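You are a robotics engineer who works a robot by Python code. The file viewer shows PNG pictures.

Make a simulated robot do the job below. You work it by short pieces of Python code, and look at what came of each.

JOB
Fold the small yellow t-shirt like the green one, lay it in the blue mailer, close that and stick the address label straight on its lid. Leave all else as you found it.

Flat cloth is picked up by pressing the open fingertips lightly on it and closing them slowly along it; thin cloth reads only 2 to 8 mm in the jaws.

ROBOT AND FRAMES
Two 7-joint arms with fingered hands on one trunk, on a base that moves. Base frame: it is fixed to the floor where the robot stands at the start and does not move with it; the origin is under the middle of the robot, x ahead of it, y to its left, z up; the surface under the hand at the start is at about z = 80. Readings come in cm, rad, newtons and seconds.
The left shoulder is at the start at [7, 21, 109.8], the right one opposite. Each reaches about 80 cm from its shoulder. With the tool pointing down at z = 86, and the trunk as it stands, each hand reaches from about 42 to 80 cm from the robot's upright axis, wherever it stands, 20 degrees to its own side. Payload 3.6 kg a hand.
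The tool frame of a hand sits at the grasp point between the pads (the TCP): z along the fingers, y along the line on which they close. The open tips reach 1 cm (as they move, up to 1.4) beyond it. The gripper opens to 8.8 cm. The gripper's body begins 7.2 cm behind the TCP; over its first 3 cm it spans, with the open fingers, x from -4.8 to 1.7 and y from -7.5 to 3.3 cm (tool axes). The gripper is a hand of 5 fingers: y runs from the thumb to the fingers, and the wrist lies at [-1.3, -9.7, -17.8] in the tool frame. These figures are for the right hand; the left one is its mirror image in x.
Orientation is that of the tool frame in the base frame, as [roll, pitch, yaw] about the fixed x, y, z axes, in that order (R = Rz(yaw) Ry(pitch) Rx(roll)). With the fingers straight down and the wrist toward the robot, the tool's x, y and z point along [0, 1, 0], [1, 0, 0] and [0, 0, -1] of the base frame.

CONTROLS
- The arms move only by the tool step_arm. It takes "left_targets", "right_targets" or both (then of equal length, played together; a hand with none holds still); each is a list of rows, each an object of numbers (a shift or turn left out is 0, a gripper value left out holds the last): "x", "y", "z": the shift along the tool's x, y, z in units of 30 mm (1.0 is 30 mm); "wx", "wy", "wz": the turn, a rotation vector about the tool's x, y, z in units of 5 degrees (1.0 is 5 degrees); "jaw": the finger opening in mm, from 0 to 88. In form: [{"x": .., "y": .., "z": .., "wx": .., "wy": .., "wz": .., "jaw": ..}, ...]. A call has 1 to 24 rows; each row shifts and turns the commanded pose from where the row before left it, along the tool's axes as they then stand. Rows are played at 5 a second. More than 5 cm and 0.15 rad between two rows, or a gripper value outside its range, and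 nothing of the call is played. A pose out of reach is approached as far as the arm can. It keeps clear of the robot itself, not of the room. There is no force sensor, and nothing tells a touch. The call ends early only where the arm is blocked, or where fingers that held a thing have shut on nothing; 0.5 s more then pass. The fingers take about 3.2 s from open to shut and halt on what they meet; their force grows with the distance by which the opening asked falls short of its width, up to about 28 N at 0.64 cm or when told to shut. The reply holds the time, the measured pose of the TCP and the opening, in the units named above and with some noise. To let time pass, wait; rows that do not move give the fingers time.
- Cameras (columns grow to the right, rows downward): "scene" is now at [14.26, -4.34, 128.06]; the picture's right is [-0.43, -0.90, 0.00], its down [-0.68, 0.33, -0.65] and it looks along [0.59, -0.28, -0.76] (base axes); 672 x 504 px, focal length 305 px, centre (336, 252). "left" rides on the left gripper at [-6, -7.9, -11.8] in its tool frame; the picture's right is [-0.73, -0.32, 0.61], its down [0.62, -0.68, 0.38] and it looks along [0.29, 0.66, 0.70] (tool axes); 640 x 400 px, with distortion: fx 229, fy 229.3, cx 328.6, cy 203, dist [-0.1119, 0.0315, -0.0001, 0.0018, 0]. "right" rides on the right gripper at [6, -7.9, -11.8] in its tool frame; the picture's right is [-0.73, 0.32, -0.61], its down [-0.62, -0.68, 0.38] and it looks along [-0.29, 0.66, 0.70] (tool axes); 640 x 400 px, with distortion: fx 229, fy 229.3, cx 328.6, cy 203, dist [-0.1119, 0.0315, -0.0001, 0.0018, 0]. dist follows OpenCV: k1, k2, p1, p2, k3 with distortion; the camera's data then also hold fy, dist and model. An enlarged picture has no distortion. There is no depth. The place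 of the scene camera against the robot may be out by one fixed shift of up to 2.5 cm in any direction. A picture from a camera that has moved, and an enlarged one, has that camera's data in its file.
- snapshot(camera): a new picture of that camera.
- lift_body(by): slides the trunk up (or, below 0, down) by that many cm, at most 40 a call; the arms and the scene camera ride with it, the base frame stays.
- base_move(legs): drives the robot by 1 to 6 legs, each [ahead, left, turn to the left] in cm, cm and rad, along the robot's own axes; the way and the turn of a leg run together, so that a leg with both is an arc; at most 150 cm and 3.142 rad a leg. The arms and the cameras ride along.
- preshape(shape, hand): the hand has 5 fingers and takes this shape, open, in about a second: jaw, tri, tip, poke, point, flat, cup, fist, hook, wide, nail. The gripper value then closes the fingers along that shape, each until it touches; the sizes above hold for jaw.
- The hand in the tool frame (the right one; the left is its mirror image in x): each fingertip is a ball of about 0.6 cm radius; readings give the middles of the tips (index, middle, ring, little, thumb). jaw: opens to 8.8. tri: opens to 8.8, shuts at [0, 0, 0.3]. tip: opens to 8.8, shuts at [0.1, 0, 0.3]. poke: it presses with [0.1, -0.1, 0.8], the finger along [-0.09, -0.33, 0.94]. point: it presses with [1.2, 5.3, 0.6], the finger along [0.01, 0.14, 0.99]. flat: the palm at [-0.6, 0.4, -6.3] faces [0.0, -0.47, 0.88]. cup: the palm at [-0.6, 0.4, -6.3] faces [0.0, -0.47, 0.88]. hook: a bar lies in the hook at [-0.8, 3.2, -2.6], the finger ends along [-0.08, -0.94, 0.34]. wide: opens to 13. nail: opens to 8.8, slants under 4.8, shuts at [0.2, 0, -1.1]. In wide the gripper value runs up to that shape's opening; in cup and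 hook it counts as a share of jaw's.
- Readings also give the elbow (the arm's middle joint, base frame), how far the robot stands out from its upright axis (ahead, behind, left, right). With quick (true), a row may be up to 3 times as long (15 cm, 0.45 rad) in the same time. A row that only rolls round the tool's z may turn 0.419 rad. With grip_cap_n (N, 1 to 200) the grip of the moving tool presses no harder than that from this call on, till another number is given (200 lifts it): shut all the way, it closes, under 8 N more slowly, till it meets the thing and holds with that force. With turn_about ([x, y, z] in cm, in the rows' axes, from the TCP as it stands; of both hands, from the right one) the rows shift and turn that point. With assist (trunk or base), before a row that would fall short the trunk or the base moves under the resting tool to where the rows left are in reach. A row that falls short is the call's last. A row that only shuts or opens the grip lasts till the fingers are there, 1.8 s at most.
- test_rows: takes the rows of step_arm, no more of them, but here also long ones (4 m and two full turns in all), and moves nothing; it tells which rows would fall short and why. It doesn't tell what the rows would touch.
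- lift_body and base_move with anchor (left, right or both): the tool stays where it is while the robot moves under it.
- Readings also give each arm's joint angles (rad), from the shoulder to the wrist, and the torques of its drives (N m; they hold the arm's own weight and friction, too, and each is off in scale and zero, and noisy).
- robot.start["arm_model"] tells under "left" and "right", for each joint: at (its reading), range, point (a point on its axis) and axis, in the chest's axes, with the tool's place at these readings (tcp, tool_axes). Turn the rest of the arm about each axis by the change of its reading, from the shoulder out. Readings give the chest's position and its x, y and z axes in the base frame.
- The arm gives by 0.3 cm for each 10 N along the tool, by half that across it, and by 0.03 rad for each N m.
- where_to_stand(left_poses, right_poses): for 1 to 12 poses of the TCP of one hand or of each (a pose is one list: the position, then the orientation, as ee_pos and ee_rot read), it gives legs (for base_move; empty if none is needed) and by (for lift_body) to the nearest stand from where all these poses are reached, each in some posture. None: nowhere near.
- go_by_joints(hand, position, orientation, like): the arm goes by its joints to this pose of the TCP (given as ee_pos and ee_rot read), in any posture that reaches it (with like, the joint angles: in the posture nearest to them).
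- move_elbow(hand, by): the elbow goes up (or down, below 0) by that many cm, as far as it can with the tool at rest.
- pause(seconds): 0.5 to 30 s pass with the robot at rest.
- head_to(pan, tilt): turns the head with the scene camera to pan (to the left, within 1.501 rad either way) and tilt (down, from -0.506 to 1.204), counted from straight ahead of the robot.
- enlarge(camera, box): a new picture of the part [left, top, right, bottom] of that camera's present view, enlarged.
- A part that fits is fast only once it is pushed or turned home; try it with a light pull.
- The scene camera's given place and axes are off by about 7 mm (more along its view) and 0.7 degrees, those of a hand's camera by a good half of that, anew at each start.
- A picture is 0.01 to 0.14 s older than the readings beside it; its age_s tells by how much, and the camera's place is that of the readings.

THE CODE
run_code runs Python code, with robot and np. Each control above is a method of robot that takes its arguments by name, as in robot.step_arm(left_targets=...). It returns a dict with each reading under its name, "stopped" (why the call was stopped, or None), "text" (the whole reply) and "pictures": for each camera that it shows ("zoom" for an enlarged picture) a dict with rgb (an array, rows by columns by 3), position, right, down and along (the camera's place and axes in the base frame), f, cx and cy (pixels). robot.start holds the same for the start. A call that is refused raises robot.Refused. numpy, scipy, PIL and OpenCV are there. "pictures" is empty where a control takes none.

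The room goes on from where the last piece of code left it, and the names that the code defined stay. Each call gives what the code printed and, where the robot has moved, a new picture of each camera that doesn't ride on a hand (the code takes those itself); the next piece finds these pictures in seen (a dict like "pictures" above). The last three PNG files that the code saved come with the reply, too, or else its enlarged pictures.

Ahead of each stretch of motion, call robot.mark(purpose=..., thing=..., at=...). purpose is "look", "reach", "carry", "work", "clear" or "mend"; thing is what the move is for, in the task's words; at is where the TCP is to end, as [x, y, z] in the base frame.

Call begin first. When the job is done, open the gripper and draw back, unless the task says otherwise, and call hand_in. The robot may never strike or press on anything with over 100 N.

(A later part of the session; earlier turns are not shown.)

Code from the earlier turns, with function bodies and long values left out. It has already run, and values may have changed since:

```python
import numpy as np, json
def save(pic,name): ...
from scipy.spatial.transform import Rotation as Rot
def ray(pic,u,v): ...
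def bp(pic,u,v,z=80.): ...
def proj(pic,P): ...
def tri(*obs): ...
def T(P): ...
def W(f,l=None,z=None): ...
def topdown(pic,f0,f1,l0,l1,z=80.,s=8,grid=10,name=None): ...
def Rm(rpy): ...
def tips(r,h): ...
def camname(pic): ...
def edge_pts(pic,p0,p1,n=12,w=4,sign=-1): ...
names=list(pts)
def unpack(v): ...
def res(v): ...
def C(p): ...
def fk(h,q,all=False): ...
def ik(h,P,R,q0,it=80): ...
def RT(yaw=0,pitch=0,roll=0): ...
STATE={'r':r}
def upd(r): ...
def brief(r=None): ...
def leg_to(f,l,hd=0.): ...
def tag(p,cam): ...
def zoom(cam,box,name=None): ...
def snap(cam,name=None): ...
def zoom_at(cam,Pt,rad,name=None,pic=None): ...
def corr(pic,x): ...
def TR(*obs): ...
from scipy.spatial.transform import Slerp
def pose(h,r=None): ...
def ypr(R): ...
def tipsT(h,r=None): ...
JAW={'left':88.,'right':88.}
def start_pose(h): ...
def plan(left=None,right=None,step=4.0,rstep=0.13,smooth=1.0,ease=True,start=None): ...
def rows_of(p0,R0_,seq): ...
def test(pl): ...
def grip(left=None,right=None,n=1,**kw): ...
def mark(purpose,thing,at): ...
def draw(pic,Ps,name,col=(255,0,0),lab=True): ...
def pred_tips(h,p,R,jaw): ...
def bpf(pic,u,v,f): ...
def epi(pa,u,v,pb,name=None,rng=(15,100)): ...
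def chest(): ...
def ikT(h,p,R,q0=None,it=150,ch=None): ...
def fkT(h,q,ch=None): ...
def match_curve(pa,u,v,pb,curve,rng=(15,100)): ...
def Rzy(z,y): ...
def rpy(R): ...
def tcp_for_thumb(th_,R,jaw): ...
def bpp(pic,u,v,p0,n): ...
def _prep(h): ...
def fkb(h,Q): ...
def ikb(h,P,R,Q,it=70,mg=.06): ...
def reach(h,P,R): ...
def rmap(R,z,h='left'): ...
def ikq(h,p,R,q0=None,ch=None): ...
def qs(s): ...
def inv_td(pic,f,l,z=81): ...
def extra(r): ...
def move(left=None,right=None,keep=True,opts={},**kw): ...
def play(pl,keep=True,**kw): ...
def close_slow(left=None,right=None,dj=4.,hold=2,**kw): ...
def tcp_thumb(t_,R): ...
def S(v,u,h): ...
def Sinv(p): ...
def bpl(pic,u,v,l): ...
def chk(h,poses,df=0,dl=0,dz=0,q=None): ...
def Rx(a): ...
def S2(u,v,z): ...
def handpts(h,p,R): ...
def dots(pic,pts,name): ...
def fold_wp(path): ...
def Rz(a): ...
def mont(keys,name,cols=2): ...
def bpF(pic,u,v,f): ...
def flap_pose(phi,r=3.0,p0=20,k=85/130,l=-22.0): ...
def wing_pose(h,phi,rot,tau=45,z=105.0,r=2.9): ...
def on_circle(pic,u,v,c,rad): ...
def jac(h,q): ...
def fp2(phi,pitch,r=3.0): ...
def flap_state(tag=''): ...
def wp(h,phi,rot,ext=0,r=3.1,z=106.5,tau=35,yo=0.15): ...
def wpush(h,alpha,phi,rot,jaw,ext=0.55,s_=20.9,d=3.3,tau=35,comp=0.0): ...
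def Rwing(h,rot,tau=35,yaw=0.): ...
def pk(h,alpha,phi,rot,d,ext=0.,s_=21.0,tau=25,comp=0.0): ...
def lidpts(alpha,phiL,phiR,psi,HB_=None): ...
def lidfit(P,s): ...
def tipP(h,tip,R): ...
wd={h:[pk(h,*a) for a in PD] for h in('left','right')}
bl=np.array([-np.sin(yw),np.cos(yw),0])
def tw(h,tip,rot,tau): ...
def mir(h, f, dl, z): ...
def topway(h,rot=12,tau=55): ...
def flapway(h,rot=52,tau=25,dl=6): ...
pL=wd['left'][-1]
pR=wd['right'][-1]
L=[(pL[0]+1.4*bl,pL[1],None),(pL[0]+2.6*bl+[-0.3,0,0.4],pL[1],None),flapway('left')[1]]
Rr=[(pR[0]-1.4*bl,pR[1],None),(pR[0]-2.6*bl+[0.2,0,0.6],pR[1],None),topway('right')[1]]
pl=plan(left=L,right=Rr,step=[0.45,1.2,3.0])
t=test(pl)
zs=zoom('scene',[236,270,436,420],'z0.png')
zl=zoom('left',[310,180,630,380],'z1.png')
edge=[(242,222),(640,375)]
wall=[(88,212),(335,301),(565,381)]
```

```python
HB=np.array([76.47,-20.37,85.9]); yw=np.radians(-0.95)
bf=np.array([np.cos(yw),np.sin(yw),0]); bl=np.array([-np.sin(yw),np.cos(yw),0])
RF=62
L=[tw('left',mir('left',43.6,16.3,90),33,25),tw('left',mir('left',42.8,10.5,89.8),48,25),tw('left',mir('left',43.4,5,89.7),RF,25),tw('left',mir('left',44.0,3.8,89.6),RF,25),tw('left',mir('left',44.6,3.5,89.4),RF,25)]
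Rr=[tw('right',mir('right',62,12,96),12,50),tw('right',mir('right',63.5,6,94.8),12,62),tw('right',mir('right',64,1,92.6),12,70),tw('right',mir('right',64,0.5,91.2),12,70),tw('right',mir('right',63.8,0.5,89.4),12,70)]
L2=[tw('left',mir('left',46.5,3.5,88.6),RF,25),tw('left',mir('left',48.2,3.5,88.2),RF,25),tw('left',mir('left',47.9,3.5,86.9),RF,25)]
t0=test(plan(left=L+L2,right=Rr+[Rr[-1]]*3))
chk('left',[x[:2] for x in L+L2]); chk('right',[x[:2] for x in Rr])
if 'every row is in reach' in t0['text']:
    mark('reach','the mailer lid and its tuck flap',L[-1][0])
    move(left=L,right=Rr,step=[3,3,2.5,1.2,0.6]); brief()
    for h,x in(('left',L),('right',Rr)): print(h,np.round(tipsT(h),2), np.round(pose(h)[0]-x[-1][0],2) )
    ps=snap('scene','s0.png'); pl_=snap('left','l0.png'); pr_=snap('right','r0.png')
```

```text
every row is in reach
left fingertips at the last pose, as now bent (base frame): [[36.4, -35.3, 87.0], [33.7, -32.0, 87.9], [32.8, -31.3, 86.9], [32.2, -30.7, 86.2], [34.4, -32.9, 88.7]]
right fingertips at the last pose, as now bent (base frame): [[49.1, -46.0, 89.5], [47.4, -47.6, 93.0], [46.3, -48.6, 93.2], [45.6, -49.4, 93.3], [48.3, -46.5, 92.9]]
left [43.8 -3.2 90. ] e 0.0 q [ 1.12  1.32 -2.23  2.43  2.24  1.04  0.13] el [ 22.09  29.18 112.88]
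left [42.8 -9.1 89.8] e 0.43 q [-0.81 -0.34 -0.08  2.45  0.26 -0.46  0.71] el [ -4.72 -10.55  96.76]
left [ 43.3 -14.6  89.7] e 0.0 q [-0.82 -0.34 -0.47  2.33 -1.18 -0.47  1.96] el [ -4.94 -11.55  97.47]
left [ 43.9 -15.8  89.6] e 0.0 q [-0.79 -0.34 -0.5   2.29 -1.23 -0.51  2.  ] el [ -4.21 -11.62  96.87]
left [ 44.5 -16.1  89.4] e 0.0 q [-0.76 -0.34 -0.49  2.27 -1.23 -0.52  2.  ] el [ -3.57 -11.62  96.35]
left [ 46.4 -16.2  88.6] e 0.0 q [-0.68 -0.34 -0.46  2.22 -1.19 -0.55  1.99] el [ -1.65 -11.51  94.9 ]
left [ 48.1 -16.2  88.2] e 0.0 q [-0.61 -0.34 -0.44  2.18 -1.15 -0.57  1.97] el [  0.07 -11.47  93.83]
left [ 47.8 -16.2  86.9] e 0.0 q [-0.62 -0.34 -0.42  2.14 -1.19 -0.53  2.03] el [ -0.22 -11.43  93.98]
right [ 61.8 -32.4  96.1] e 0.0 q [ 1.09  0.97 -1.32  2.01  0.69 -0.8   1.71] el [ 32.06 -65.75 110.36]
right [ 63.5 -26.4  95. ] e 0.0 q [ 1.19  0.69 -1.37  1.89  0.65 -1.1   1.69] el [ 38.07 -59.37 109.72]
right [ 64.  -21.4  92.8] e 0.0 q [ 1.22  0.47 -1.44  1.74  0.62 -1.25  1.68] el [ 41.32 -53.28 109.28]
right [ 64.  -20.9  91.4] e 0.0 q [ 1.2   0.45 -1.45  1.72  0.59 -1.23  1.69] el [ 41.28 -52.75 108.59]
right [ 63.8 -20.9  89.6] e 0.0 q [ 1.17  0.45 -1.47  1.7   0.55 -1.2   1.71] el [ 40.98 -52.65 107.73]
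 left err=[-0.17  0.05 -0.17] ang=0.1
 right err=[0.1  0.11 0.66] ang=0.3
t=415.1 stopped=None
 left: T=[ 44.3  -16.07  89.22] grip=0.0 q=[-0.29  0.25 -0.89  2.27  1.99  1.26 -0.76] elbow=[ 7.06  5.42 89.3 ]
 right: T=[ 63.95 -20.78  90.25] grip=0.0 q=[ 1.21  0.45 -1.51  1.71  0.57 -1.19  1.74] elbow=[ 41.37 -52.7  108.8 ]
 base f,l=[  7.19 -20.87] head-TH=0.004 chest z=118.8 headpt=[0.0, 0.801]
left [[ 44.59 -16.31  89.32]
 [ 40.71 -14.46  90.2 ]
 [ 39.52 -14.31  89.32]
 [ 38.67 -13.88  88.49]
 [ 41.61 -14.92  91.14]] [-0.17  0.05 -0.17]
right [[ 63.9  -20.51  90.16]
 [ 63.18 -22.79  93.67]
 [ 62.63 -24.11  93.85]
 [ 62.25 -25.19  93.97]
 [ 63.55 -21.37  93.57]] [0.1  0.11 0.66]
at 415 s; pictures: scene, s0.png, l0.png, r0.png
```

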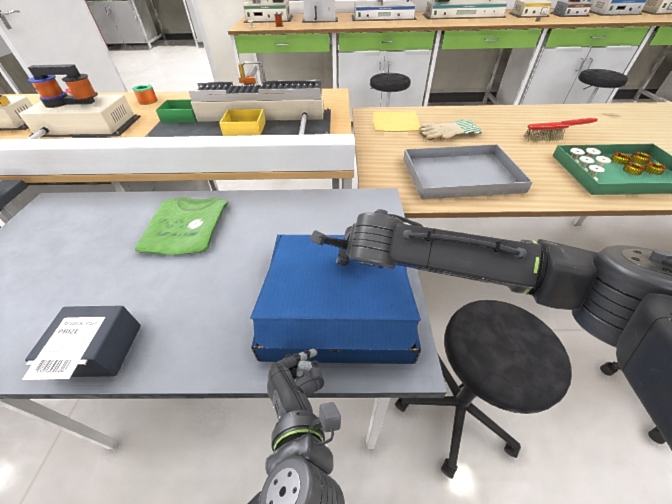

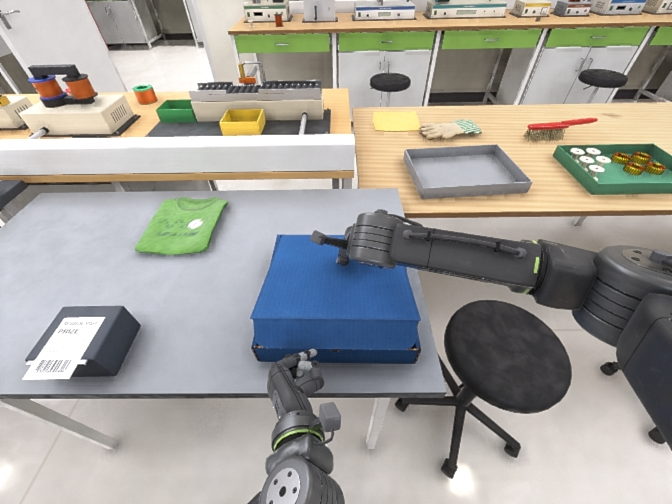

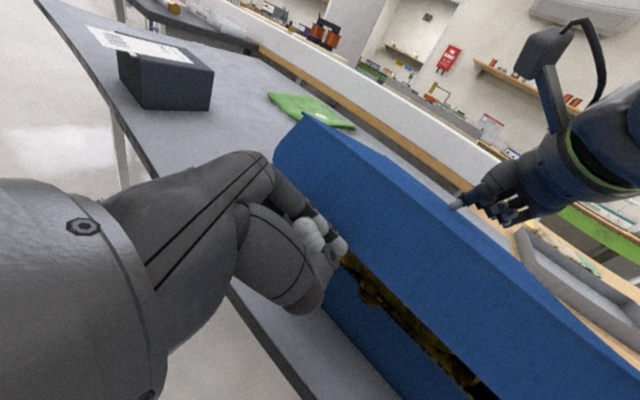

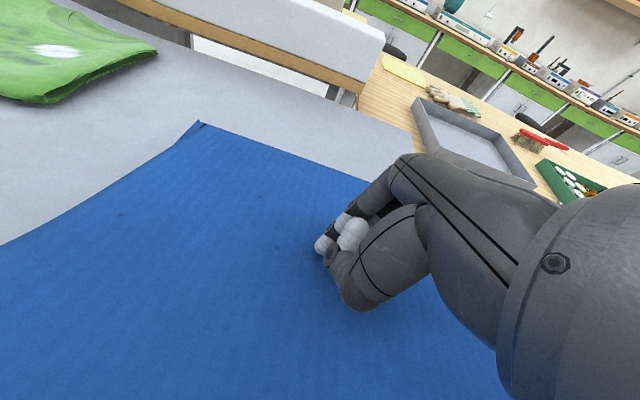

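```python
zs=zoom('scene',[216,210,456,390],'z0.png')
zl=zoom('left',[250,90,570,290],'z1.png')
for a in(13,14,15,16,17):
    P=lidpts(a,90,90,72.4); print(a,[np.round(proj(C(zs),W(*P[i]))[0],1) for i in(3,11,17)])
print({k:v for k,v in STATE['r'].items() if 'torque' in k})
```

```text
13 [array([102.8, 313.5]), array([566.6, 319. ]), array([333.2, 397.1])]
14 [array([101.4, 307.3]), array([567.8, 312.7]), array([333. , 392.4])]
15 [array([100.1, 300.9]), array([569. , 306.3]), array([332.9, 387.4])]
16 [array([ 98.7, 294.3]), array([570.1, 299.6]), array([332.7, 382.3])]
17 [array([ 97.4, 287.6]), array([571.2, 292.8]), array([332.5, 376.9])]
{'left_joint torques': [2.0, -2.95, 0.49, 7.88, -1.25, -1.19, 0.16], 'right_joint torques': [6.36, 0.27, 0.14, 0.79, 1.36, -0.6, -0.36]}
at 415 s; pictures: z0.png, z1.png
```

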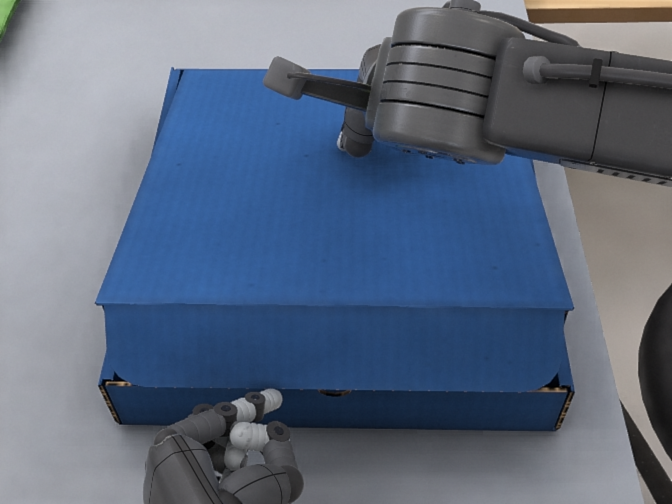

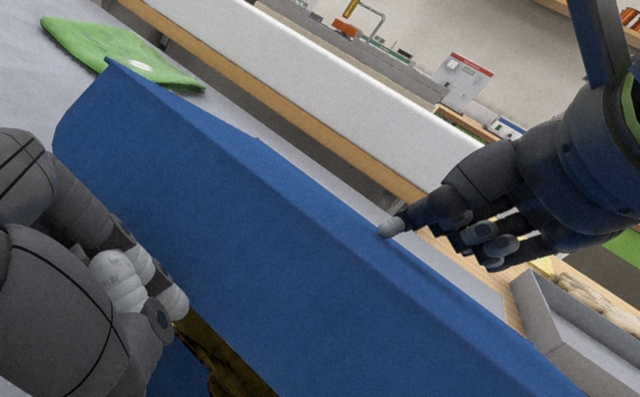

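```python
rt=lambda z,f=63.8: tw('right',mir('right',f,0.5,z),12,70)
lt=lambda f,z: tw('left',mir('left',f,3.5,z),RF,25)
L=[lt(45.7,89.6),lt(47.3,89.3),lt(48.4,88.4)]
Rr=[rt(89.4),rt(89.3),rt(88.85,63.7)]
mark('work','the mailer tuck flap',L[-1][0])
move(left=L,right=Rr,step=0.6); brief()
for h,x in(('left',L),('right',Rr)): print(h,np.round(tipsT(h)[0],2), np.round(pose(h)[0]-x[-1][0],2) )
zs=zoom('scene',[216,210,456,390],'z0.png')
zl=zoom('left',[250,90,570,290],'z1.png'); pl_=snap('left','l0.png')
for a in(11,12,13,14):
    P=lidpts(a,90,90,110); print(a,[np.round(proj(C(zs),W(*P[i]))[0],1) for i in(3,11,17)])
```

```text
left err=[-0.2  -0.02 -0.07] ang=0.2
 right err=[0.08 0.04 0.58] ang=0.3
t=417.4 stopped=None
 left: T=[ 48.06 -16.2   88.32] grip=0.0 q=[-0.23  0.2  -0.81  2.18  2.07  1.19 -0.78] elbow=[ 9.13  3.85 88.7 ]
 right: T=[ 63.82 -20.84  89.62] grip=0.0 q=[ 1.2   0.45 -1.51  1.71  0.56 -1.19  1.74] elbow=[ 41.24 -52.66 108.5 ]
 base f,l=[  7.19 -20.87] head-TH=0.004 chest z=118.81 headpt=[0.0, 0.801]
left [ 48.44 -16.43  88.31] [-0.2  -0.02 -0.07]
right [ 64.15 -20.71  89.39] [0.08 0.04 0.58]
11 [array([105.5, 325.3]), array([563.7, 330.8]), array([334.9, 358.9])]
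12 [array([104.1, 319.4]), array([564.9, 324.9]), array([334.7, 355.1])]
13 [array([102.7, 313.4]), array([566.1, 318.8]), array([334.6, 351.1])]
14 [array([101.3, 307.2]), array([567.2, 312.5]), array([334.4, 347. ])]
at 418 s; pictures: scene, z0.png, z1.png, l0.png
```

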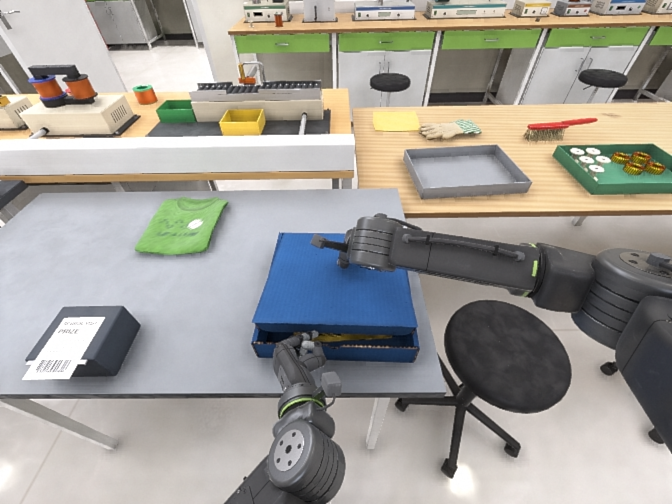

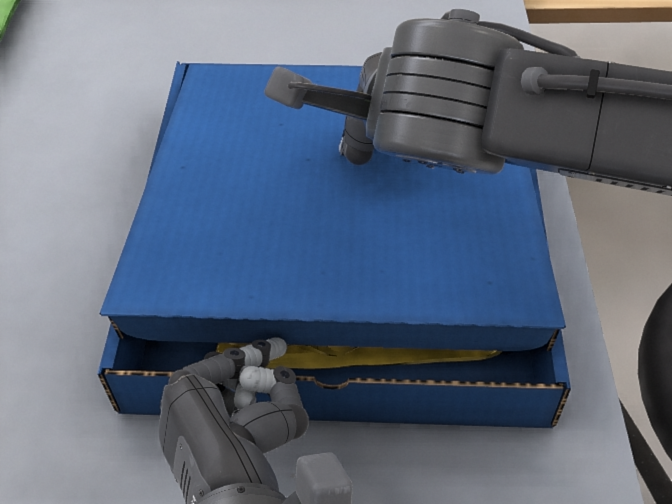

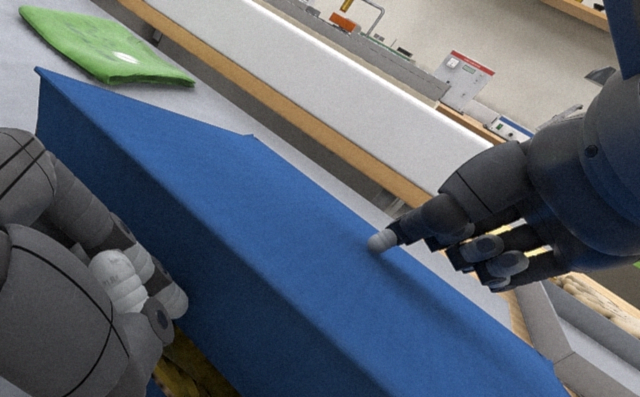

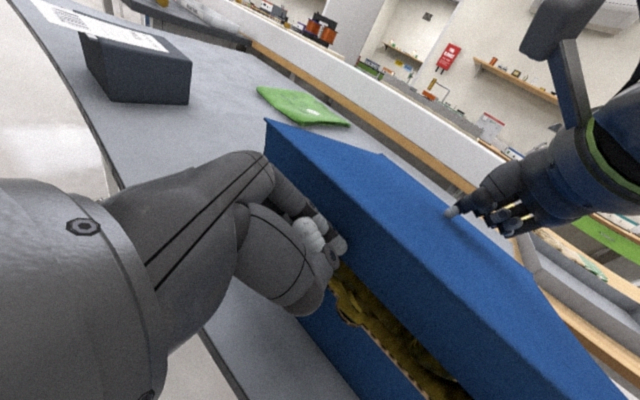

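```python
FL=T(bp(C(zs),100,372,85.85)); FR=T(bp(C(zs),570,386,85.85)); BL=T(bp(C(zs),179,62,85.85)); print(FL,FR,BL)
LLc=TR((zs,101,314),(zl,36,69)); print(LLc)
yw=np.arctan2(-(FL[0]-FR[0]),FL[1]-FR[1]); print(np.degrees(yw))
bf=np.array([np.cos(yw),np.sin(yw),0]); bl=np.array([-np.sin(yw),np.cos(yw),0])
HB=(FL+FR)/2+29.47*bf; HB[2]=85.9; print(HB, lidfit(LLc[0],1))
a0=lidfit(LLc[0],1)[0]
for psi in(100,105,110,115,120):
    P=lidpts(a0,90,90,psi); print(psi,np.round(P[17],2),[np.round(proj(C(zs),W(*P[i]))[0],1) for i in(3,11,17)])
```

```text
[48.01 -4.81 85.85] [ 47.01 -34.69  85.85] [77.43 -5.93 85.85]
(array([48.81, -5.96, 91.58]), [0.01, 0.01])
-1.9288063756884015
[ 76.96 -20.74  85.9 ] (np.float64(11.2180514510134), np.float64(29.189448736854544), np.float64(13.823286484995519))
100 [ 48.32 -19.78  86.16] [array([105.8, 313.1]), array([561.1, 325.3]), array([332.7, 364.8])]
105 [ 48.79 -19.79  86.17] [array([105.8, 313.1]), array([561.1, 325.3]), array([333.1, 357.9])]
110 [ 49.26 -19.81  86.22] [array([105.8, 313.1]), array([561.1, 325.3]), array([333.4, 350.9])]
115 [ 49.72 -19.83  86.32] [array([105.8, 313.1]), array([561.1, 325.3]), array([333.6, 343.7])]
120 [ 50.17 -19.84  86.45] [array([105.8, 313.1]), array([561.1, 325.3]), array([333.9, 336.4])]
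at 418 s; pictures: none, as the robot has not moved
```

```python
pl0,RL0=L[-1][0],L[-1][1]; pr0,RR0=Rr[-1][0],Rr[-1][1]
L=[(pl0+[-0.25,0,-0.7],RL0,None),(pl0+[-0.7,0,-1.15],RL0,None),(pl0+[-1.3,0,-1.15],RL0,None)]
Rr=[(pr0+[0,0,-0.4],RR0,None),(pr0+[0,0,-0.85],RR0,None),(pr0+[0,0,-1.2],RR0,None)]
mark('work','the mailer lid',Rr[-1][0])
move(left=L,right=Rr,step=0.4); brief()
for h,x in(('left',L),('right',Rr)): print(h,np.round(tipsT(h)[0],2), np.round(pose(h)[0]-x[-1][0],2) )
zs=zoom('scene',[216,210,456,390],'z0.png')
zl=zoom('left',[250,90,570,290],'z1.png'); pl_=snap('left','l0.png')
for a in(5,6,7,8,9):
    P=lidpts(a,90,90,100); print(a,[np.round(proj(C(zs),W(*P[i]))[0],1) for i in(3,11,17)])
```

```text
left err=[-0.12  0.03 -0.08] ang=0.1
 right err=[0.01 0.02 0.37] ang=0.3
t=419.3 stopped=None
 left: T=[ 46.84 -16.16  87.16] grip=0.0 q=[-0.27  0.21 -0.82  2.16  2.02  1.18 -0.73] elbow=[ 7.98  4.42 88.9 ]
 right: T=[ 63.76 -20.87  88.21] grip=0.0 q=[ 1.18  0.44 -1.52  1.69  0.53 -1.17  1.75] elbow=[ 40.97 -52.56 107.8 ]
 base f,l=[  7.19 -20.87] head-TH=0.004 chest z=118.81 headpt=[0.0, 0.801]
left [ 47.   -16.43  87.3 ] [-0.12  0.03 -0.08]
right [ 63.93 -20.58  88.03] [0.01 0.02 0.37]
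5 [array([114.5, 346.2]), array([553.3, 358.7]), array([333.7, 385.7])]
6 [array([113. , 341.4]), array([554.6, 353.9]), array([333.5, 382.9])]
7 [array([111.5, 336.5]), array([555.9, 348.9]), array([333.3, 379.8])]
8 [array([110. , 331.3]), array([557.1, 343.7]), array([333.1, 376.7])]
9 [array([108.6, 326. ]), array([558.4, 338.4]), array([333. , 373.3])]
at 419 s; pictures: scene, z0.png, z1.png, l0.png
```

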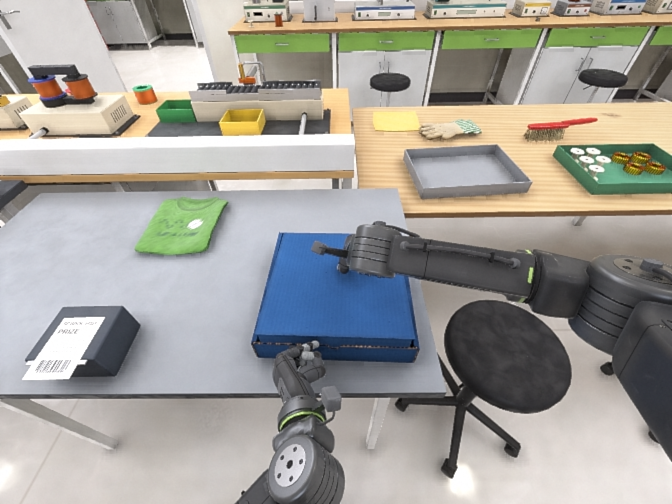

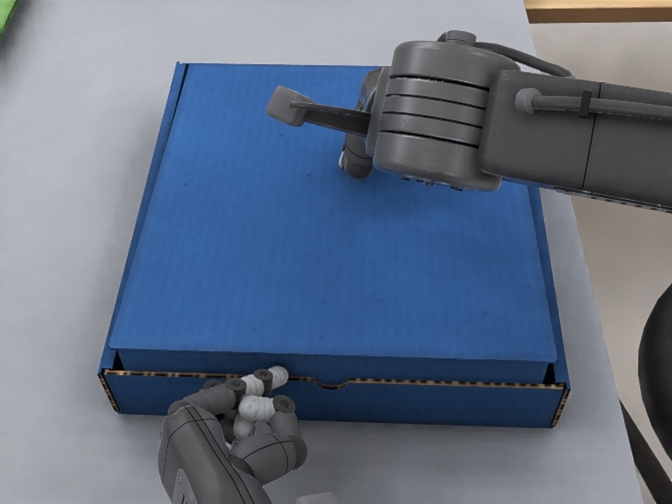

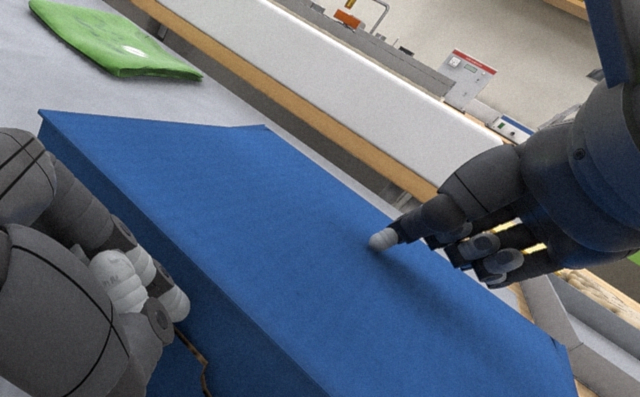

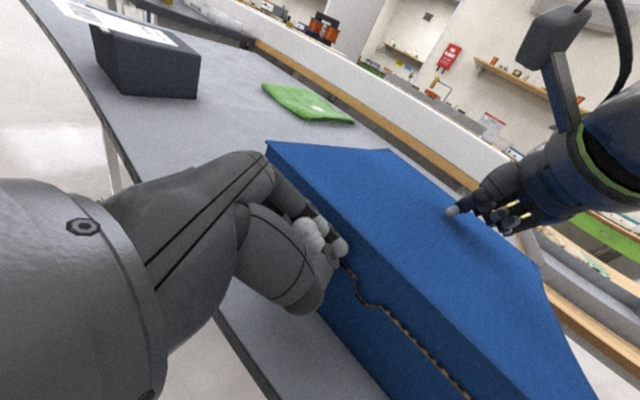

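```python
pl0,RL0=L[-1][0],L[-1][1]; pr0,RR0=Rr[-1][0],Rr[-1][1]
L=[(pl0+[-1.6,0.3,0.6],RL0,None),(pl0+[-3.2,2.5,1.8],RL0,None),(pl0+[-4.2,8,3.5],Rwing('left',60,25),None)]
Rr=[(pr0+[0,0,-0.6],RR0,None),(pr0+[0,0,-1.1],RR0,None),(pr0+[0,0,-1.5],RR0,None)]
pl=plan(left=L,right=Rr,step=[0.8,1.5,2.5]); t=test(pl)
if 'every row is in reach' in t['text']:
    mark('work','the mailer lid',Rr[-1][0])
    play(pl); brief()
    for h,x in(('left',L),('right',Rr)): print(h,np.round(tipsT(h)[0],2), np.round(pose(h)[0]-x[-1][0],2) )
zs=zoom('scene',[216,210,456,390],'z0.png')
pl_=snap('left','l0.png')
for a in(-1,0,1,2):
    P=lidpts(a,90,90,100); print(a,[np.round(proj(C(zs),W(*P[i]))[0],1) for i in(3,11)])
```

```text
every row is in reach
left fingertips at the last pose, as now bent (base frame): [[35.4, -26.0, 90.8], [32.9, -22.7, 91.8], [32.0, -21.9, 90.8], [31.4, -21.2, 90.1], [33.5, -23.5, 92.6]]
right fingertips at the last pose, as now bent (base frame): [[49.1, -45.8, 85.8], [47.3, -47.5, 89.4], [46.2, -48.5, 89.6], [45.5, -49.3, 89.7], [48.2, -46.4, 89.4]]
 left err=[ 0.03  0.   -0.07] ang=0.1
 right err=[0.06 0.06 0.19] ang=0.2
t=421.6 stopped=None
 left: T=[42.79 -8.18 90.67] grip=0.0 q=[-0.49  0.47 -0.65  2.48  2.14  1.11 -0.76] elbow=[ 2.89 12.19 92.9 ]
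 right: T=[ 63.81 -20.82  86.53] grip=0.0 q=[ 1.15  0.43 -1.53  1.66  0.5  -1.14  1.75] elbow=[ 40.75 -52.33 107.  ]
 base f,l=[  7.19 -20.87] head-TH=0.004 chest z=118.83 headpt=[0.0, 0.801]
left [43.02 -8.42 90.83] [ 0.03  0.   -0.07]
right [ 63.16 -20.5   86.68] [0.06 0.06 0.19]
-1 [array([124. , 371.8]), array([546.3, 384.5])]
0 [array([122.4, 368.1]), array([547.6, 380.8])]
1 [array([120.8, 364.3]), array([548.9, 376.9])]
2 [array([119.3, 360.2]), array([550.2, 372.9])]
at 422 s; pictures: scene, z0.png, l0.png
```

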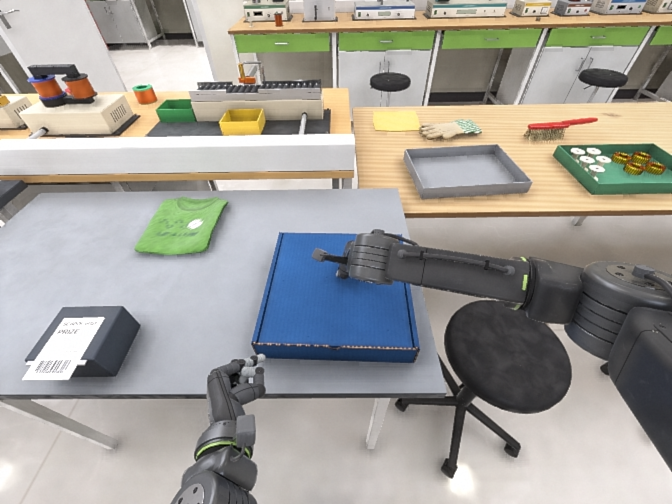

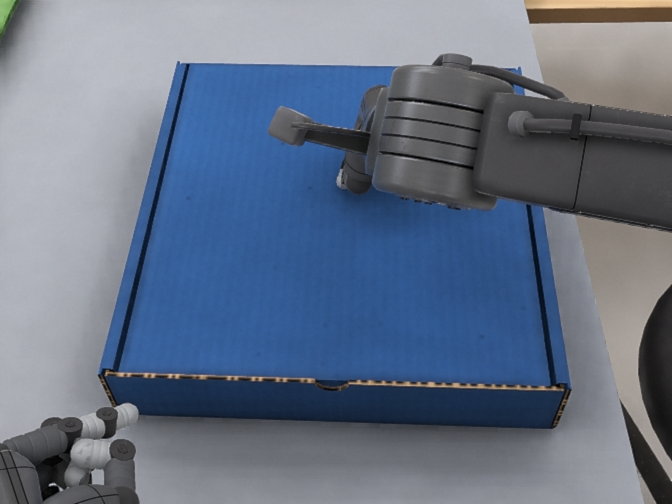

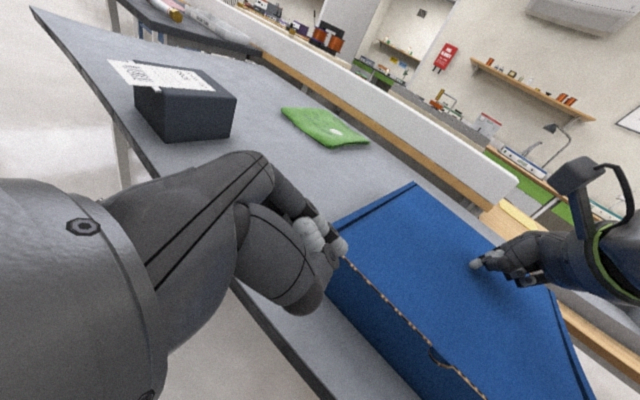

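```python
zl=zoom('left',[310,210,610,398],'z1.png')
zl2=zoom('left',[90,40,250,140],'z2.png')
zs2=zoom('scene',[10,295,150,400],'z0.png')
print(zl2['rgb'].shape,zs2['rgb'].shape)
```

```text
(397, 640, 3) (504, 672, 3)
at 422 s; pictures: z1.png, z2.png, z0.png
```

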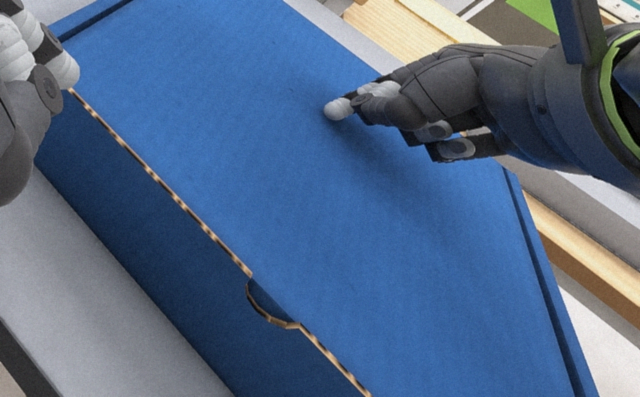

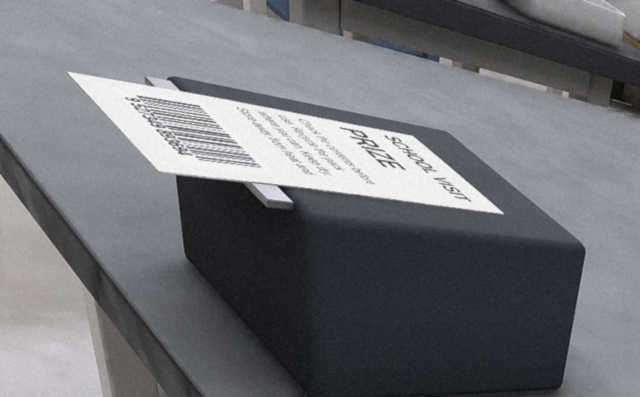

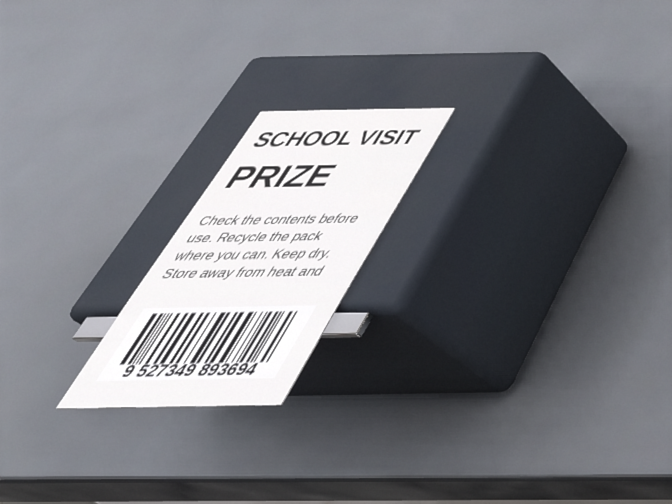

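```python
LB={}
for nm,a,b in(('TL',(261,111),(388,130)),('TR',(454,108),(503,213)),('BL',(56,408),(68,71)),('BR',(284,404),(160,171)),('barR_front',(359,336),(270,204)),('barR_back',(370,313),(293,202)),('barL_front',(73,338),(145,77))):
    P,e=TR((zs2,*a),(zl2,*b)); LB[nm]=P; print(nm,P,e)
cen=(LB['TL']+LB['TR']+LB['BL']+LB['BR'])/4; ax=(LB['TL']+LB['TR']-LB['BL']-LB['BR'])/2
print(cen,np.linalg.norm(ax),np.degrees(np.arctan2(ax[1],ax[0])), np.linalg.norm(LB['TL']-LB['TR']))
c0,Rc0=chest()
for pit in(45,60,70,80,90):
    print(pit,np.round(RT(0,pit,0)[:,2],2),end=' '); chk('left',[((42.3,26.9,87.55),RT(0,pit,0))]); print('    pre',end=''); chk('left',[((37.5,26.9,88.5),RT(0,pit,0))])
```

```text
TL [51.82 31.28 87.33] [0.58, 0.58]
TR [52.49 23.68 87.24] [0.09, 0.09]
BL [40.84 30.93 87.34] [0.07, 0.07]
BR [40.96 23.16 87.37] [0.08, 0.08]
barR_front [43.47 22.2  87.1 ] [0.03, 0.03]
barR_back [44.16 22.13 87.3 ] [0.08, 0.08]
barL_front [43.26 32.21 87.24] [0.1, 0.1]
[46.53 27.26 87.32] 11.264993504235262 2.214359731617946 7.630439742830212
45 [ 0.71  0.   -0.71] left [42.3 26.9 87.6] e 0.0 q [-1.09  0.83  0.54  1.92  0.73  0.33  0.23] el [ -2.24  23.66 107.61]
    preleft [37.5 26.9 88.5] e 0.0 q [-1.09  0.57  0.69  1.98 -0.09  0.35  0.95] el [ -7.02  18.07 105.39]
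60 [ 0.87  0.   -0.5 ] left [42.3 26.9 87.6] e 0.0 q [-1.07  1.01  0.27  1.77  1.05  0.86 -0.03] el [  1.54  26.35 108.84]
    preleft [37.5 26.9 88.5] e 0.0 q [-1.09  0.67  0.5   1.83  0.54  0.71  0.32] el [ -5.35  20.08 105.74]
70 [ 0.94  0.   -0.34] left [42.3 26.9 87.6] e 0.0 q [-0.89  1.2  -0.12  1.64  1.23  1.28 -0.11] el [  6.82  28.43 109.37]
    preleft [37.5 26.9 88.5] e 0.0 q [-1.09  0.91  0.24  1.7   0.91  1.12  0.05] el [ -1.02  24.56 107.87]
80 [ 0.98  0.   -0.17] left [42.3 26.9 87.6] e 0.0 q [-0.7   1.03 -0.17  1.49  1.04  1.35 -0.01] el [  5.74  26.02 104.55]
    preleft [37.5 26.9 88.5] e 0.0 q [-0.92  0.93  0.05  1.56  0.92  1.35  0.04] el [  1.22  24.69 105.55]
90 [ 1.  0. -0.] left [42.3 26.9 87.6] e 0.0 q [-0.55  0.72  0.05  1.32  0.65  1.35  0.21] el [ 4.51 20.36 97.75]
    preleft [37.5 26.9 88.5] e 0.0 q [-0.71  0.62  0.24  1.41  0.54  1.35  0.29] el [ 0.22 18.4  98.33]
at 422 s; pictures: none, as the robot has not moved
```

```python
Q={nm:T(bp(C(zs2),*a,87.33)) for nm,a in(('TL',(261,111)),('TR',(454,108)),('BL',(56,408)),('BR',(284,404)))}
for k in Q: print(k,np.round(Q[k],2))
ax=(Q['TL']+Q['TR']-Q['BL']-Q['BR'])/2; tr_=(Q['TL']+Q['BL']-Q['TR']-Q['BR'])/2
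print(np.degrees(np.arctan2(ax[1],ax[0])),np.degrees(np.arctan2(-tr_[0],tr_[1])),np.linalg.norm(ax),np.linalg.norm(tr_))
YL=1.0
pr0,RR0=Rr[-1][0],Rr[-1][1]
for PIT in(75,80,85):
    Rp=RT(YL,PIT,0)
    Rm=Slerp([0,1],Rot.from_matrix([pose('left')[1],Rp]))([0.35,0.8]).as_matrix()
    L=[((41,4,92),Rm[0],70),((38,18,90.5),Rm[1],50),((37.5,26.9,88.2),Rp,36),((41.8,26.9,87.4),Rp,36),((43.1,26.9,92.4),RT(YL,PIT-25,0),None)]
    Rr_=[(pr0+[0,0,3.5],RR0,None),(pr0+[0,-5,7],RR0,None),(pr0+[0,-9,8],RR0,None),(pr0+[0,-9,8],RR0,None),(pr0+[0,-9,8],RR0,None)]
    print(PIT); t=test(plan(left=L,right=Rr_)); chk('left',[x[:2] for x in L])
```

```text
TL [52.42 31.19 87.33]
TR [52.52 23.57 87.33]
BL [40.92 30.95 87.33]
BR [41.06 23.2  87.33]
1.5344582125942667 0.9139279403506152 11.4871649071857 7.686294129684436
75
Traceback (most recent call last):
  File "code266", line 12, in <module>
    print(PIT); t=test(plan(left=L,right=Rr_)); chk('left',[x[:2] for x in L])
                       ~~~~^^^^^^^^^^^^^^^^^^
  File "code19", line 20, in plan
    p0,R0_=(start[h] if start and h in start else start_pose(h)); ps=[p0];Rs=[R0_];js=[JAW[h]]
                                                  ~~~~~~~~~~^^^
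  File "code19", line 12, in start_pose
    p,R=pose(h)
        ~~~~^^^
  File "code19", line 5, in pose
    r=r or STATE['r']; return T(r[h+'_ee_pos']), RW.T@Rm(r[h+'_ee_rot'])
                                                      ~~^^^^^^^^^^^^^^^^
TypeError: 'numpy.ndarray' object is not callable
at 422 s; pictures: none, as the robot has not moved
```

```python
def Rm(rpy): return Rot.from_euler('xyz',np.array(rpy,float)).as_matrix()
print(np.round(pose('left')[1]-Rwing('left',60,25),3), np.round(pose('right')[1]-RR0,3))
import types
used=set()
for k,v in list(globals().items()):
    if isinstance(v,types.FunctionType) and v.__globals__ is globals():
        def names(c):
            s=set(c.co_names)
            for x in c.co_consts:
                if isinstance(x,types.CodeType): s|=names(x)
            return s
        for n_ in names(v.__code__)&{'L','Rr','Q','P','ax','edge','wall','FL','FR','BL','Rc_','Lc','LL','LR','RF','rt','lt','tw','mir','cen','t0','yw','Rp','PIT','YL','LB','a0','pl0','pr0','RL0','RR0','tr_','wd','PD','pL','pR','zs','zl','zr','ps','pl','t','q','e','a','b','x','s','r','l','u','v','R','rot','tau','psi','hw','nm','pit','k'}:
            used.add((k,n_))
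print(sorted(used))
for PIT in(75,80,85):
    Rp=RT(YL,PIT,0)
    Rmid=Slerp([0,1],Rot.from_matrix([pose('left')[1],Rp]))([0.35,0.8]).as_matrix()
    L=[((41,4,92),Rmid[0],70),((38,18,90.5),Rmid[1],50),((37.5,26.9,88.2),Rp,36),((41.8,26.9,87.4),Rp,36),((43.1,26.9,92.4),RT(YL,PIT-25,0),None)]
    Rr_=[(pr0+[0,0,3.5],RR0,None),(pr0+[0,-5,7],RR0,None),(pr0+[0,-9,8],RR0,None),(pr0+[0,-9,8],RR0,None),(pr0+[0,-9,8],RR0,None)]
    print(PIT); t=test(plan(left=L,right=Rr_)); chk('left',[x[:2] for x in L])
```

```text
[[-0. -0.  0.]
 [-0.  0.  0.]
 [-0. -0.  0.]] [[ 0. -0.  0.]
 [ 0. -0. -0.]
 [-0.  0. -0.]]
[('flapway', 'mir'), ('flapway', 'tw'), ('fold_wp', 'RL0'), ('fold_wp', 'RR0'), ('lt', 'RF'), ('lt', 'mir'), ('lt', 'tw'), ('rt', 'mir'), ('rt', 'tw'), ('topway', 'mir'), ('topway', 'tw')]
75
every row is in reach
left fingertips at the last pose, as now bent (base frame): [[50.5, 5.7, 92.3], [47.8, 7.9, 94.8], [47.7, 9.5, 94.9], [47.7, 10.6, 95.2], [47.7, 6.7, 94.4]]
right fingertips at the last pose, as now bent (base frame): [[44.5, -53.6, 94.3], [43.4, -55.7, 97.5], [42.3, -56.7, 97.7], [41.5, -57.5, 97.8], [44.2, -54.6, 97.5]]
left [41  4 92] e 0.19 q [-0.77  0.89 -0.37  2.45  1.83  1.08 -0.54] el [  1.88  23.08 102.42]
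left [38.  18.  90.5] e 0.0 q [-1.05  0.57  0.27  2.05  0.85  0.79  0.05] el [ -6.55  17.29 103.74]
left [37.5 26.9 88.2] e 0.0 q [-0.94  0.73  0.28  1.63  0.68  1.09  0.18] el [ -2.49  20.95 103.39]
left [41.8 26.9 87.4] e 0.0 q [-0.78  0.75  0.21  1.57  0.69  1.03  0.16] el [  0.47  21.4  101.28]
left [43.1 26.9 92.4] e 0.0 q [-1.09  0.77  0.65  2.01  0.67  0.28  0.3 ] el [ -3.47  22.55 107.18]
80
every row is in reach
left fingertips at the last pose, as now bent (base frame): [[50.5, 5.7, 92.2], [47.6, 8.0, 94.5], [47.6, 9.6, 94.6], [47.6, 10.7, 94.8], [47.6, 6.7, 94.1]]
right fingertips at the last pose, as now bent (base frame): [[44.5, -53.6, 94.3], [43.4, -55.7, 97.5], [42.3, -56.7, 97.7], [41.5, -57.5, 97.9], [44.3, -54.6, 97.5]]
left [41  4 92] e 0.0 q [-0.76  0.86 -0.38  2.44  1.79  1.09 -0.53] el [  1.61  22.62 101.98]
left [38.  18.  90.5] e 0.0 q [-1.05  1.09 -0.1   2.    1.29  1.35 -0.23] el [  2.8   27.03 109.16]
left [37.5 26.9 88.2] e 0.0 q [-0.91  0.92  0.04  1.56  0.93  1.35  0.02] el [  1.21  24.54 105.29]
left [41.8 26.9 87.4] e 0.0 q [-0.73  0.93 -0.04  1.5   0.93  1.28  0.03] el [  3.75  24.42 103.09]
left [43.1 26.9 92.4] e 0.0 q [-1.09  0.79  0.59  1.97  0.8   0.43  0.17] el [ -2.99  22.97 107.31]
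85
every row is in reach
left fingertips at the last pose, as now bent (base frame): [[50.5, 5.8, 92.3], [47.4, 8.1, 94.2], [47.4, 9.7, 94.2], [47.4, 10.8, 94.4], [47.4, 6.8, 93.9]]
right fingertips at the last pose, as now bent (base frame): [[44.5, -53.6, 94.3], [43.4, -55.7, 97.5], [42.3, -56.7, 97.7], [41.6, -57.5, 97.9], [44.3, -54.6, 97.5]]
left [41  4 92] e 0.0 q [-0.75  0.84 -0.39  2.42  1.74  1.09 -0.51] el [  1.36  22.08 101.46]
left [38.  18.  90.5] e 0.0 q [-0.98  1.01 -0.12  1.95  1.21  1.35 -0.19] el [  1.7   25.73 107.17]
left [37.5 26.9 88.2] e 0.0 q [-0.81  0.79  0.11  1.49  0.77  1.35  0.13] el [  0.39  21.89 101.95]
left [41.8 26.9 87.4] e 0.0 q [-0.65  0.79  0.03  1.42  0.76  1.29  0.13] el [ 3.34 21.87 99.93]
left [43.1 26.9 92.4] e 0.0 q [-1.09  0.84  0.52  1.92  0.89  0.6   0.08] el [ -2.12  23.75 107.64]
at 422 s; pictures: scene
```

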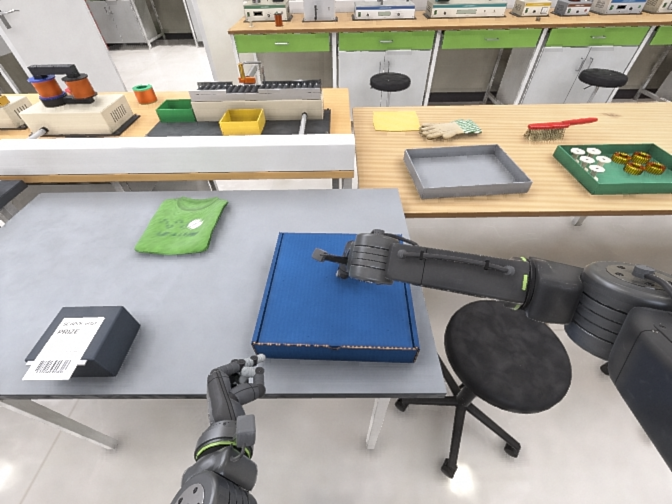

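```python
PIT=85; YL=1.2; Rp=RT(YL,PIT,0)
mark('reach','the address label',(37.8,26.9,87.7))
r=upd(robot.preshape(shape='jaw',hand='left')); JAW['left']=88.; print(r['stopped'],r['left_grip_width'])
Rmid=Slerp([0,1],Rot.from_matrix([pose('left')[1],Rp]))([0.35,0.8]).as_matrix()
L=[((40.5,4,92),Rmid[0],72),((37.5,18,90),Rmid[1],50),((37.8,26.9,87.7),Rp,34)]
Rr_=[(pr0+[0,0,4],RR0,None),(pr0+[0,-6,7],RR0,None),(pr0+[1,-11,8],RR0,None)]
pl=plan(left=L,right=Rr_,step=3.2); t=test(pl)
if 'every row is in reach' in t['text']:
    play(pl); brief(); print(np.round(tipsT('left'),2))
ps=snap('scene','s0.png'); pl_=snap('left','l0.png'); zs=zoom('scene',[216,210,456,390],'z0.png')
```

```text
None 7.99
every row is in reach
left fingertips at the last pose, as now bent (base frame): [[46.2, 7.5, 92.5], [46.7, 8.7, 92.5], [47.1, 10.1, 92.6], [46.3, 11.9, 92.3], [45.6, 8.3, 82.8]]
right fingertips at the last pose, as now bent (base frame): [[44.5, -55.7, 94.6], [43.5, -57.9, 97.6], [42.3, -58.9, 97.8], [41.6, -59.7, 98.0], [44.3, -56.8, 97.6]]
 left err=[-0.01  0.01 -0.07] ang=0.4
 right err=[0.01 0.14 0.04] ang=0.2
t=426.1 stopped=None
 left: T=[37.79 26.91 87.63] grip=3.26 q=[-0.76  0.67  0.2   1.46  0.62  1.29  0.22] elbow=[-0.25 19.55 99.8 ]
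 right: T=[ 64.76 -31.74  94.38] grip=0.0 q=[ 1.27  0.76 -1.45  1.85  0.74 -1.11  1.55] elbow=[ 37.41 -61.2  112.  ]
 base f,l=[  7.19 -20.87] head-TH=0.004 chest z=118.83 headpt=[0.0, 0.801]
[[38.25 26.44 89.85]
 [38.36 27.86 90.01]
 [37.96 29.27 90.05]
 [36.87 30.54 90.16]
 [37.9  26.97 85.27]]
at 426 s; pictures: scene, s0.png, l0.png, z0.png
```

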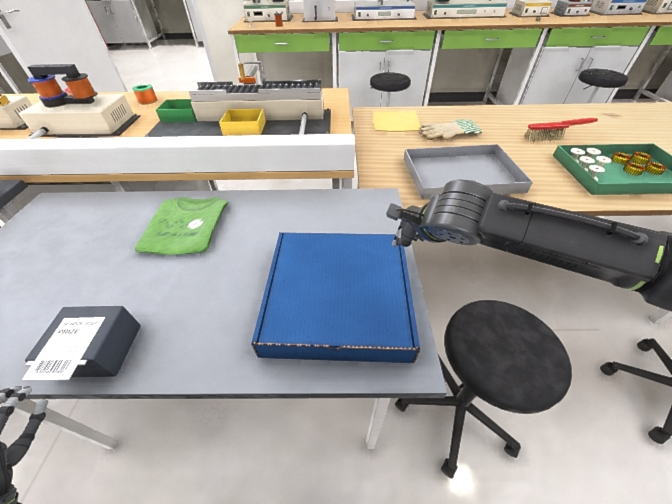

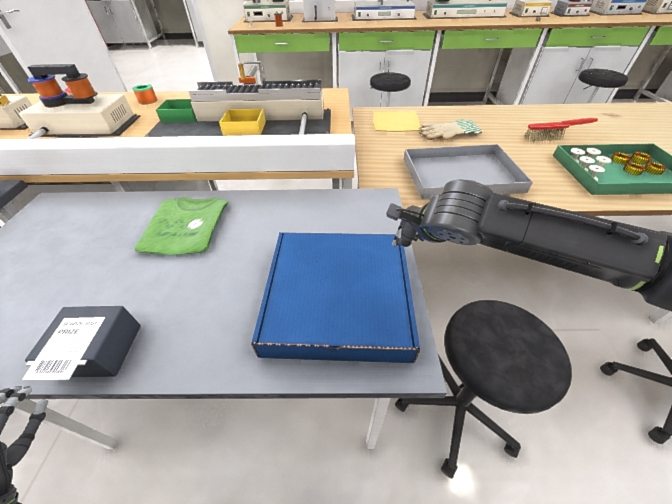

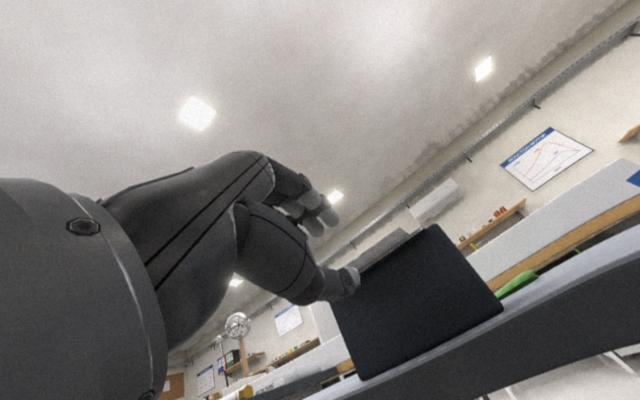

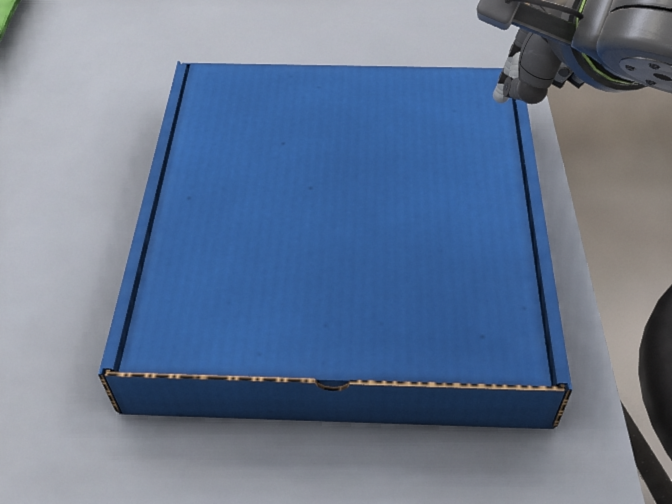

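```python
zl=zoom('left',[300,190,460,290],'z1.png')
for k in Q: print(k,np.round(proj(C(zl),W(*Q[k]))[0],1))
for k in('barR_front','barR_back'): print(k,np.round(proj(C(zl),W(*LB[k]))[0],1))
zs2=zoom('scene',[0,310,160,430],'z0.png')
```

```text
TL [307.3 385. ]
TR [521.6 248.7]
BL [ 82.5 361.5]
BR [386.7 144.6]
barR_front [477.5 152.8]
barR_back [484.2 151.1]
at 426 s; pictures: z1.png, z0.png
```

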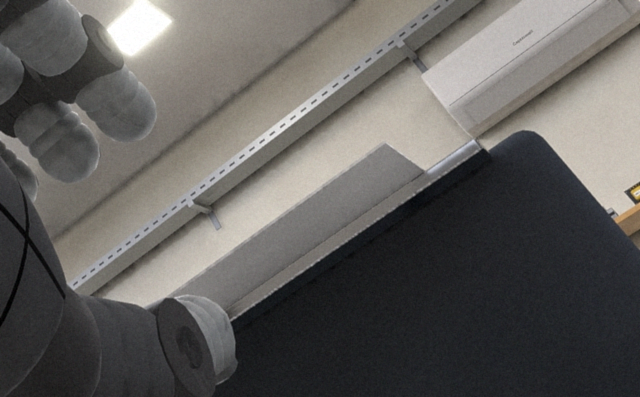

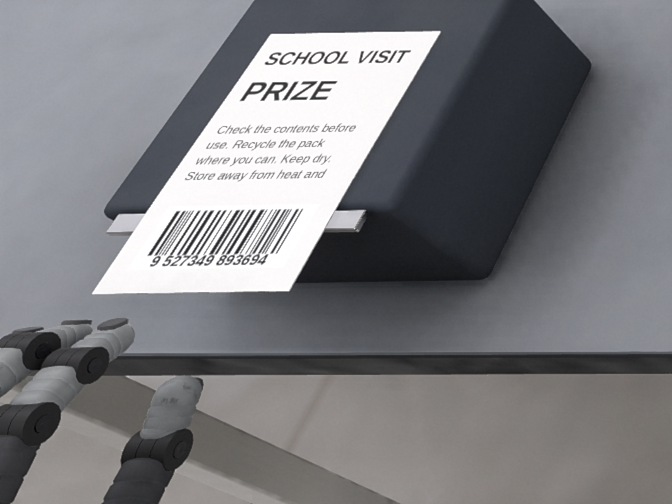

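```python
PG=np.array([41.9,26.95,87.42])
mark('reach','the address label',PG)
move(left=[(PG+[-1.5,0,0.05],Rp,24),(PG,Rp,18)],step=[1.5,1.0])
print(np.round(tipsT('left'),2))
r=close_slow(left=0,dj=5,hold=2,grip_cap_n=15)
brief(); print(np.round(tipsT('left'),2))
zl=zoom('left',[260,170,460,295],'z1.png'); zs2=zoom('scene',[0,295,160,415],'z0.png')
```

```text
left err=[-0.04  0.05 -0.06] ang=0.3
[[42.28 26.54 88.87]
 [42.26 27.92 88.87]
 [42.09 29.38 88.82]
 [40.9  30.53 89.16]
 [41.93 26.99 85.9 ]]
closed None [('left', 0.0, [[-0.52, 0.49, 0.37], [0.93, 0.43, 0.34], [2.24, 0.39, -0.01], [3.56, 0.19, -0.9], [0.04, -0.43, 0.13]])]
t=430.9 stopped=None
 left: T=[41.9  26.98 87.51] grip=0.0 q=[-0.63  0.67  0.18  1.42  0.58  1.22  0.24] elbow=[ 2.39 19.36 98.  ]
 right: T=[ 64.75 -31.78  94.37] grip=0.0 q=[ 1.27  0.76 -1.45  1.85  0.74 -1.11  1.55] elbow=[ 37.41 -61.2  112.  ]
 base f,l=[  7.19 -20.86] head-TH=0.004 chest z=118.84 headpt=[0.0, 0.801]
[[42.32 26.47 87.97]
 [42.26 27.92 87.91]
 [41.88 29.22 87.9 ]
 [40.95 30.52 87.78]
 [41.99 27.02 87.07]]
at 431 s; pictures: scene, z1.png, z0.png
```

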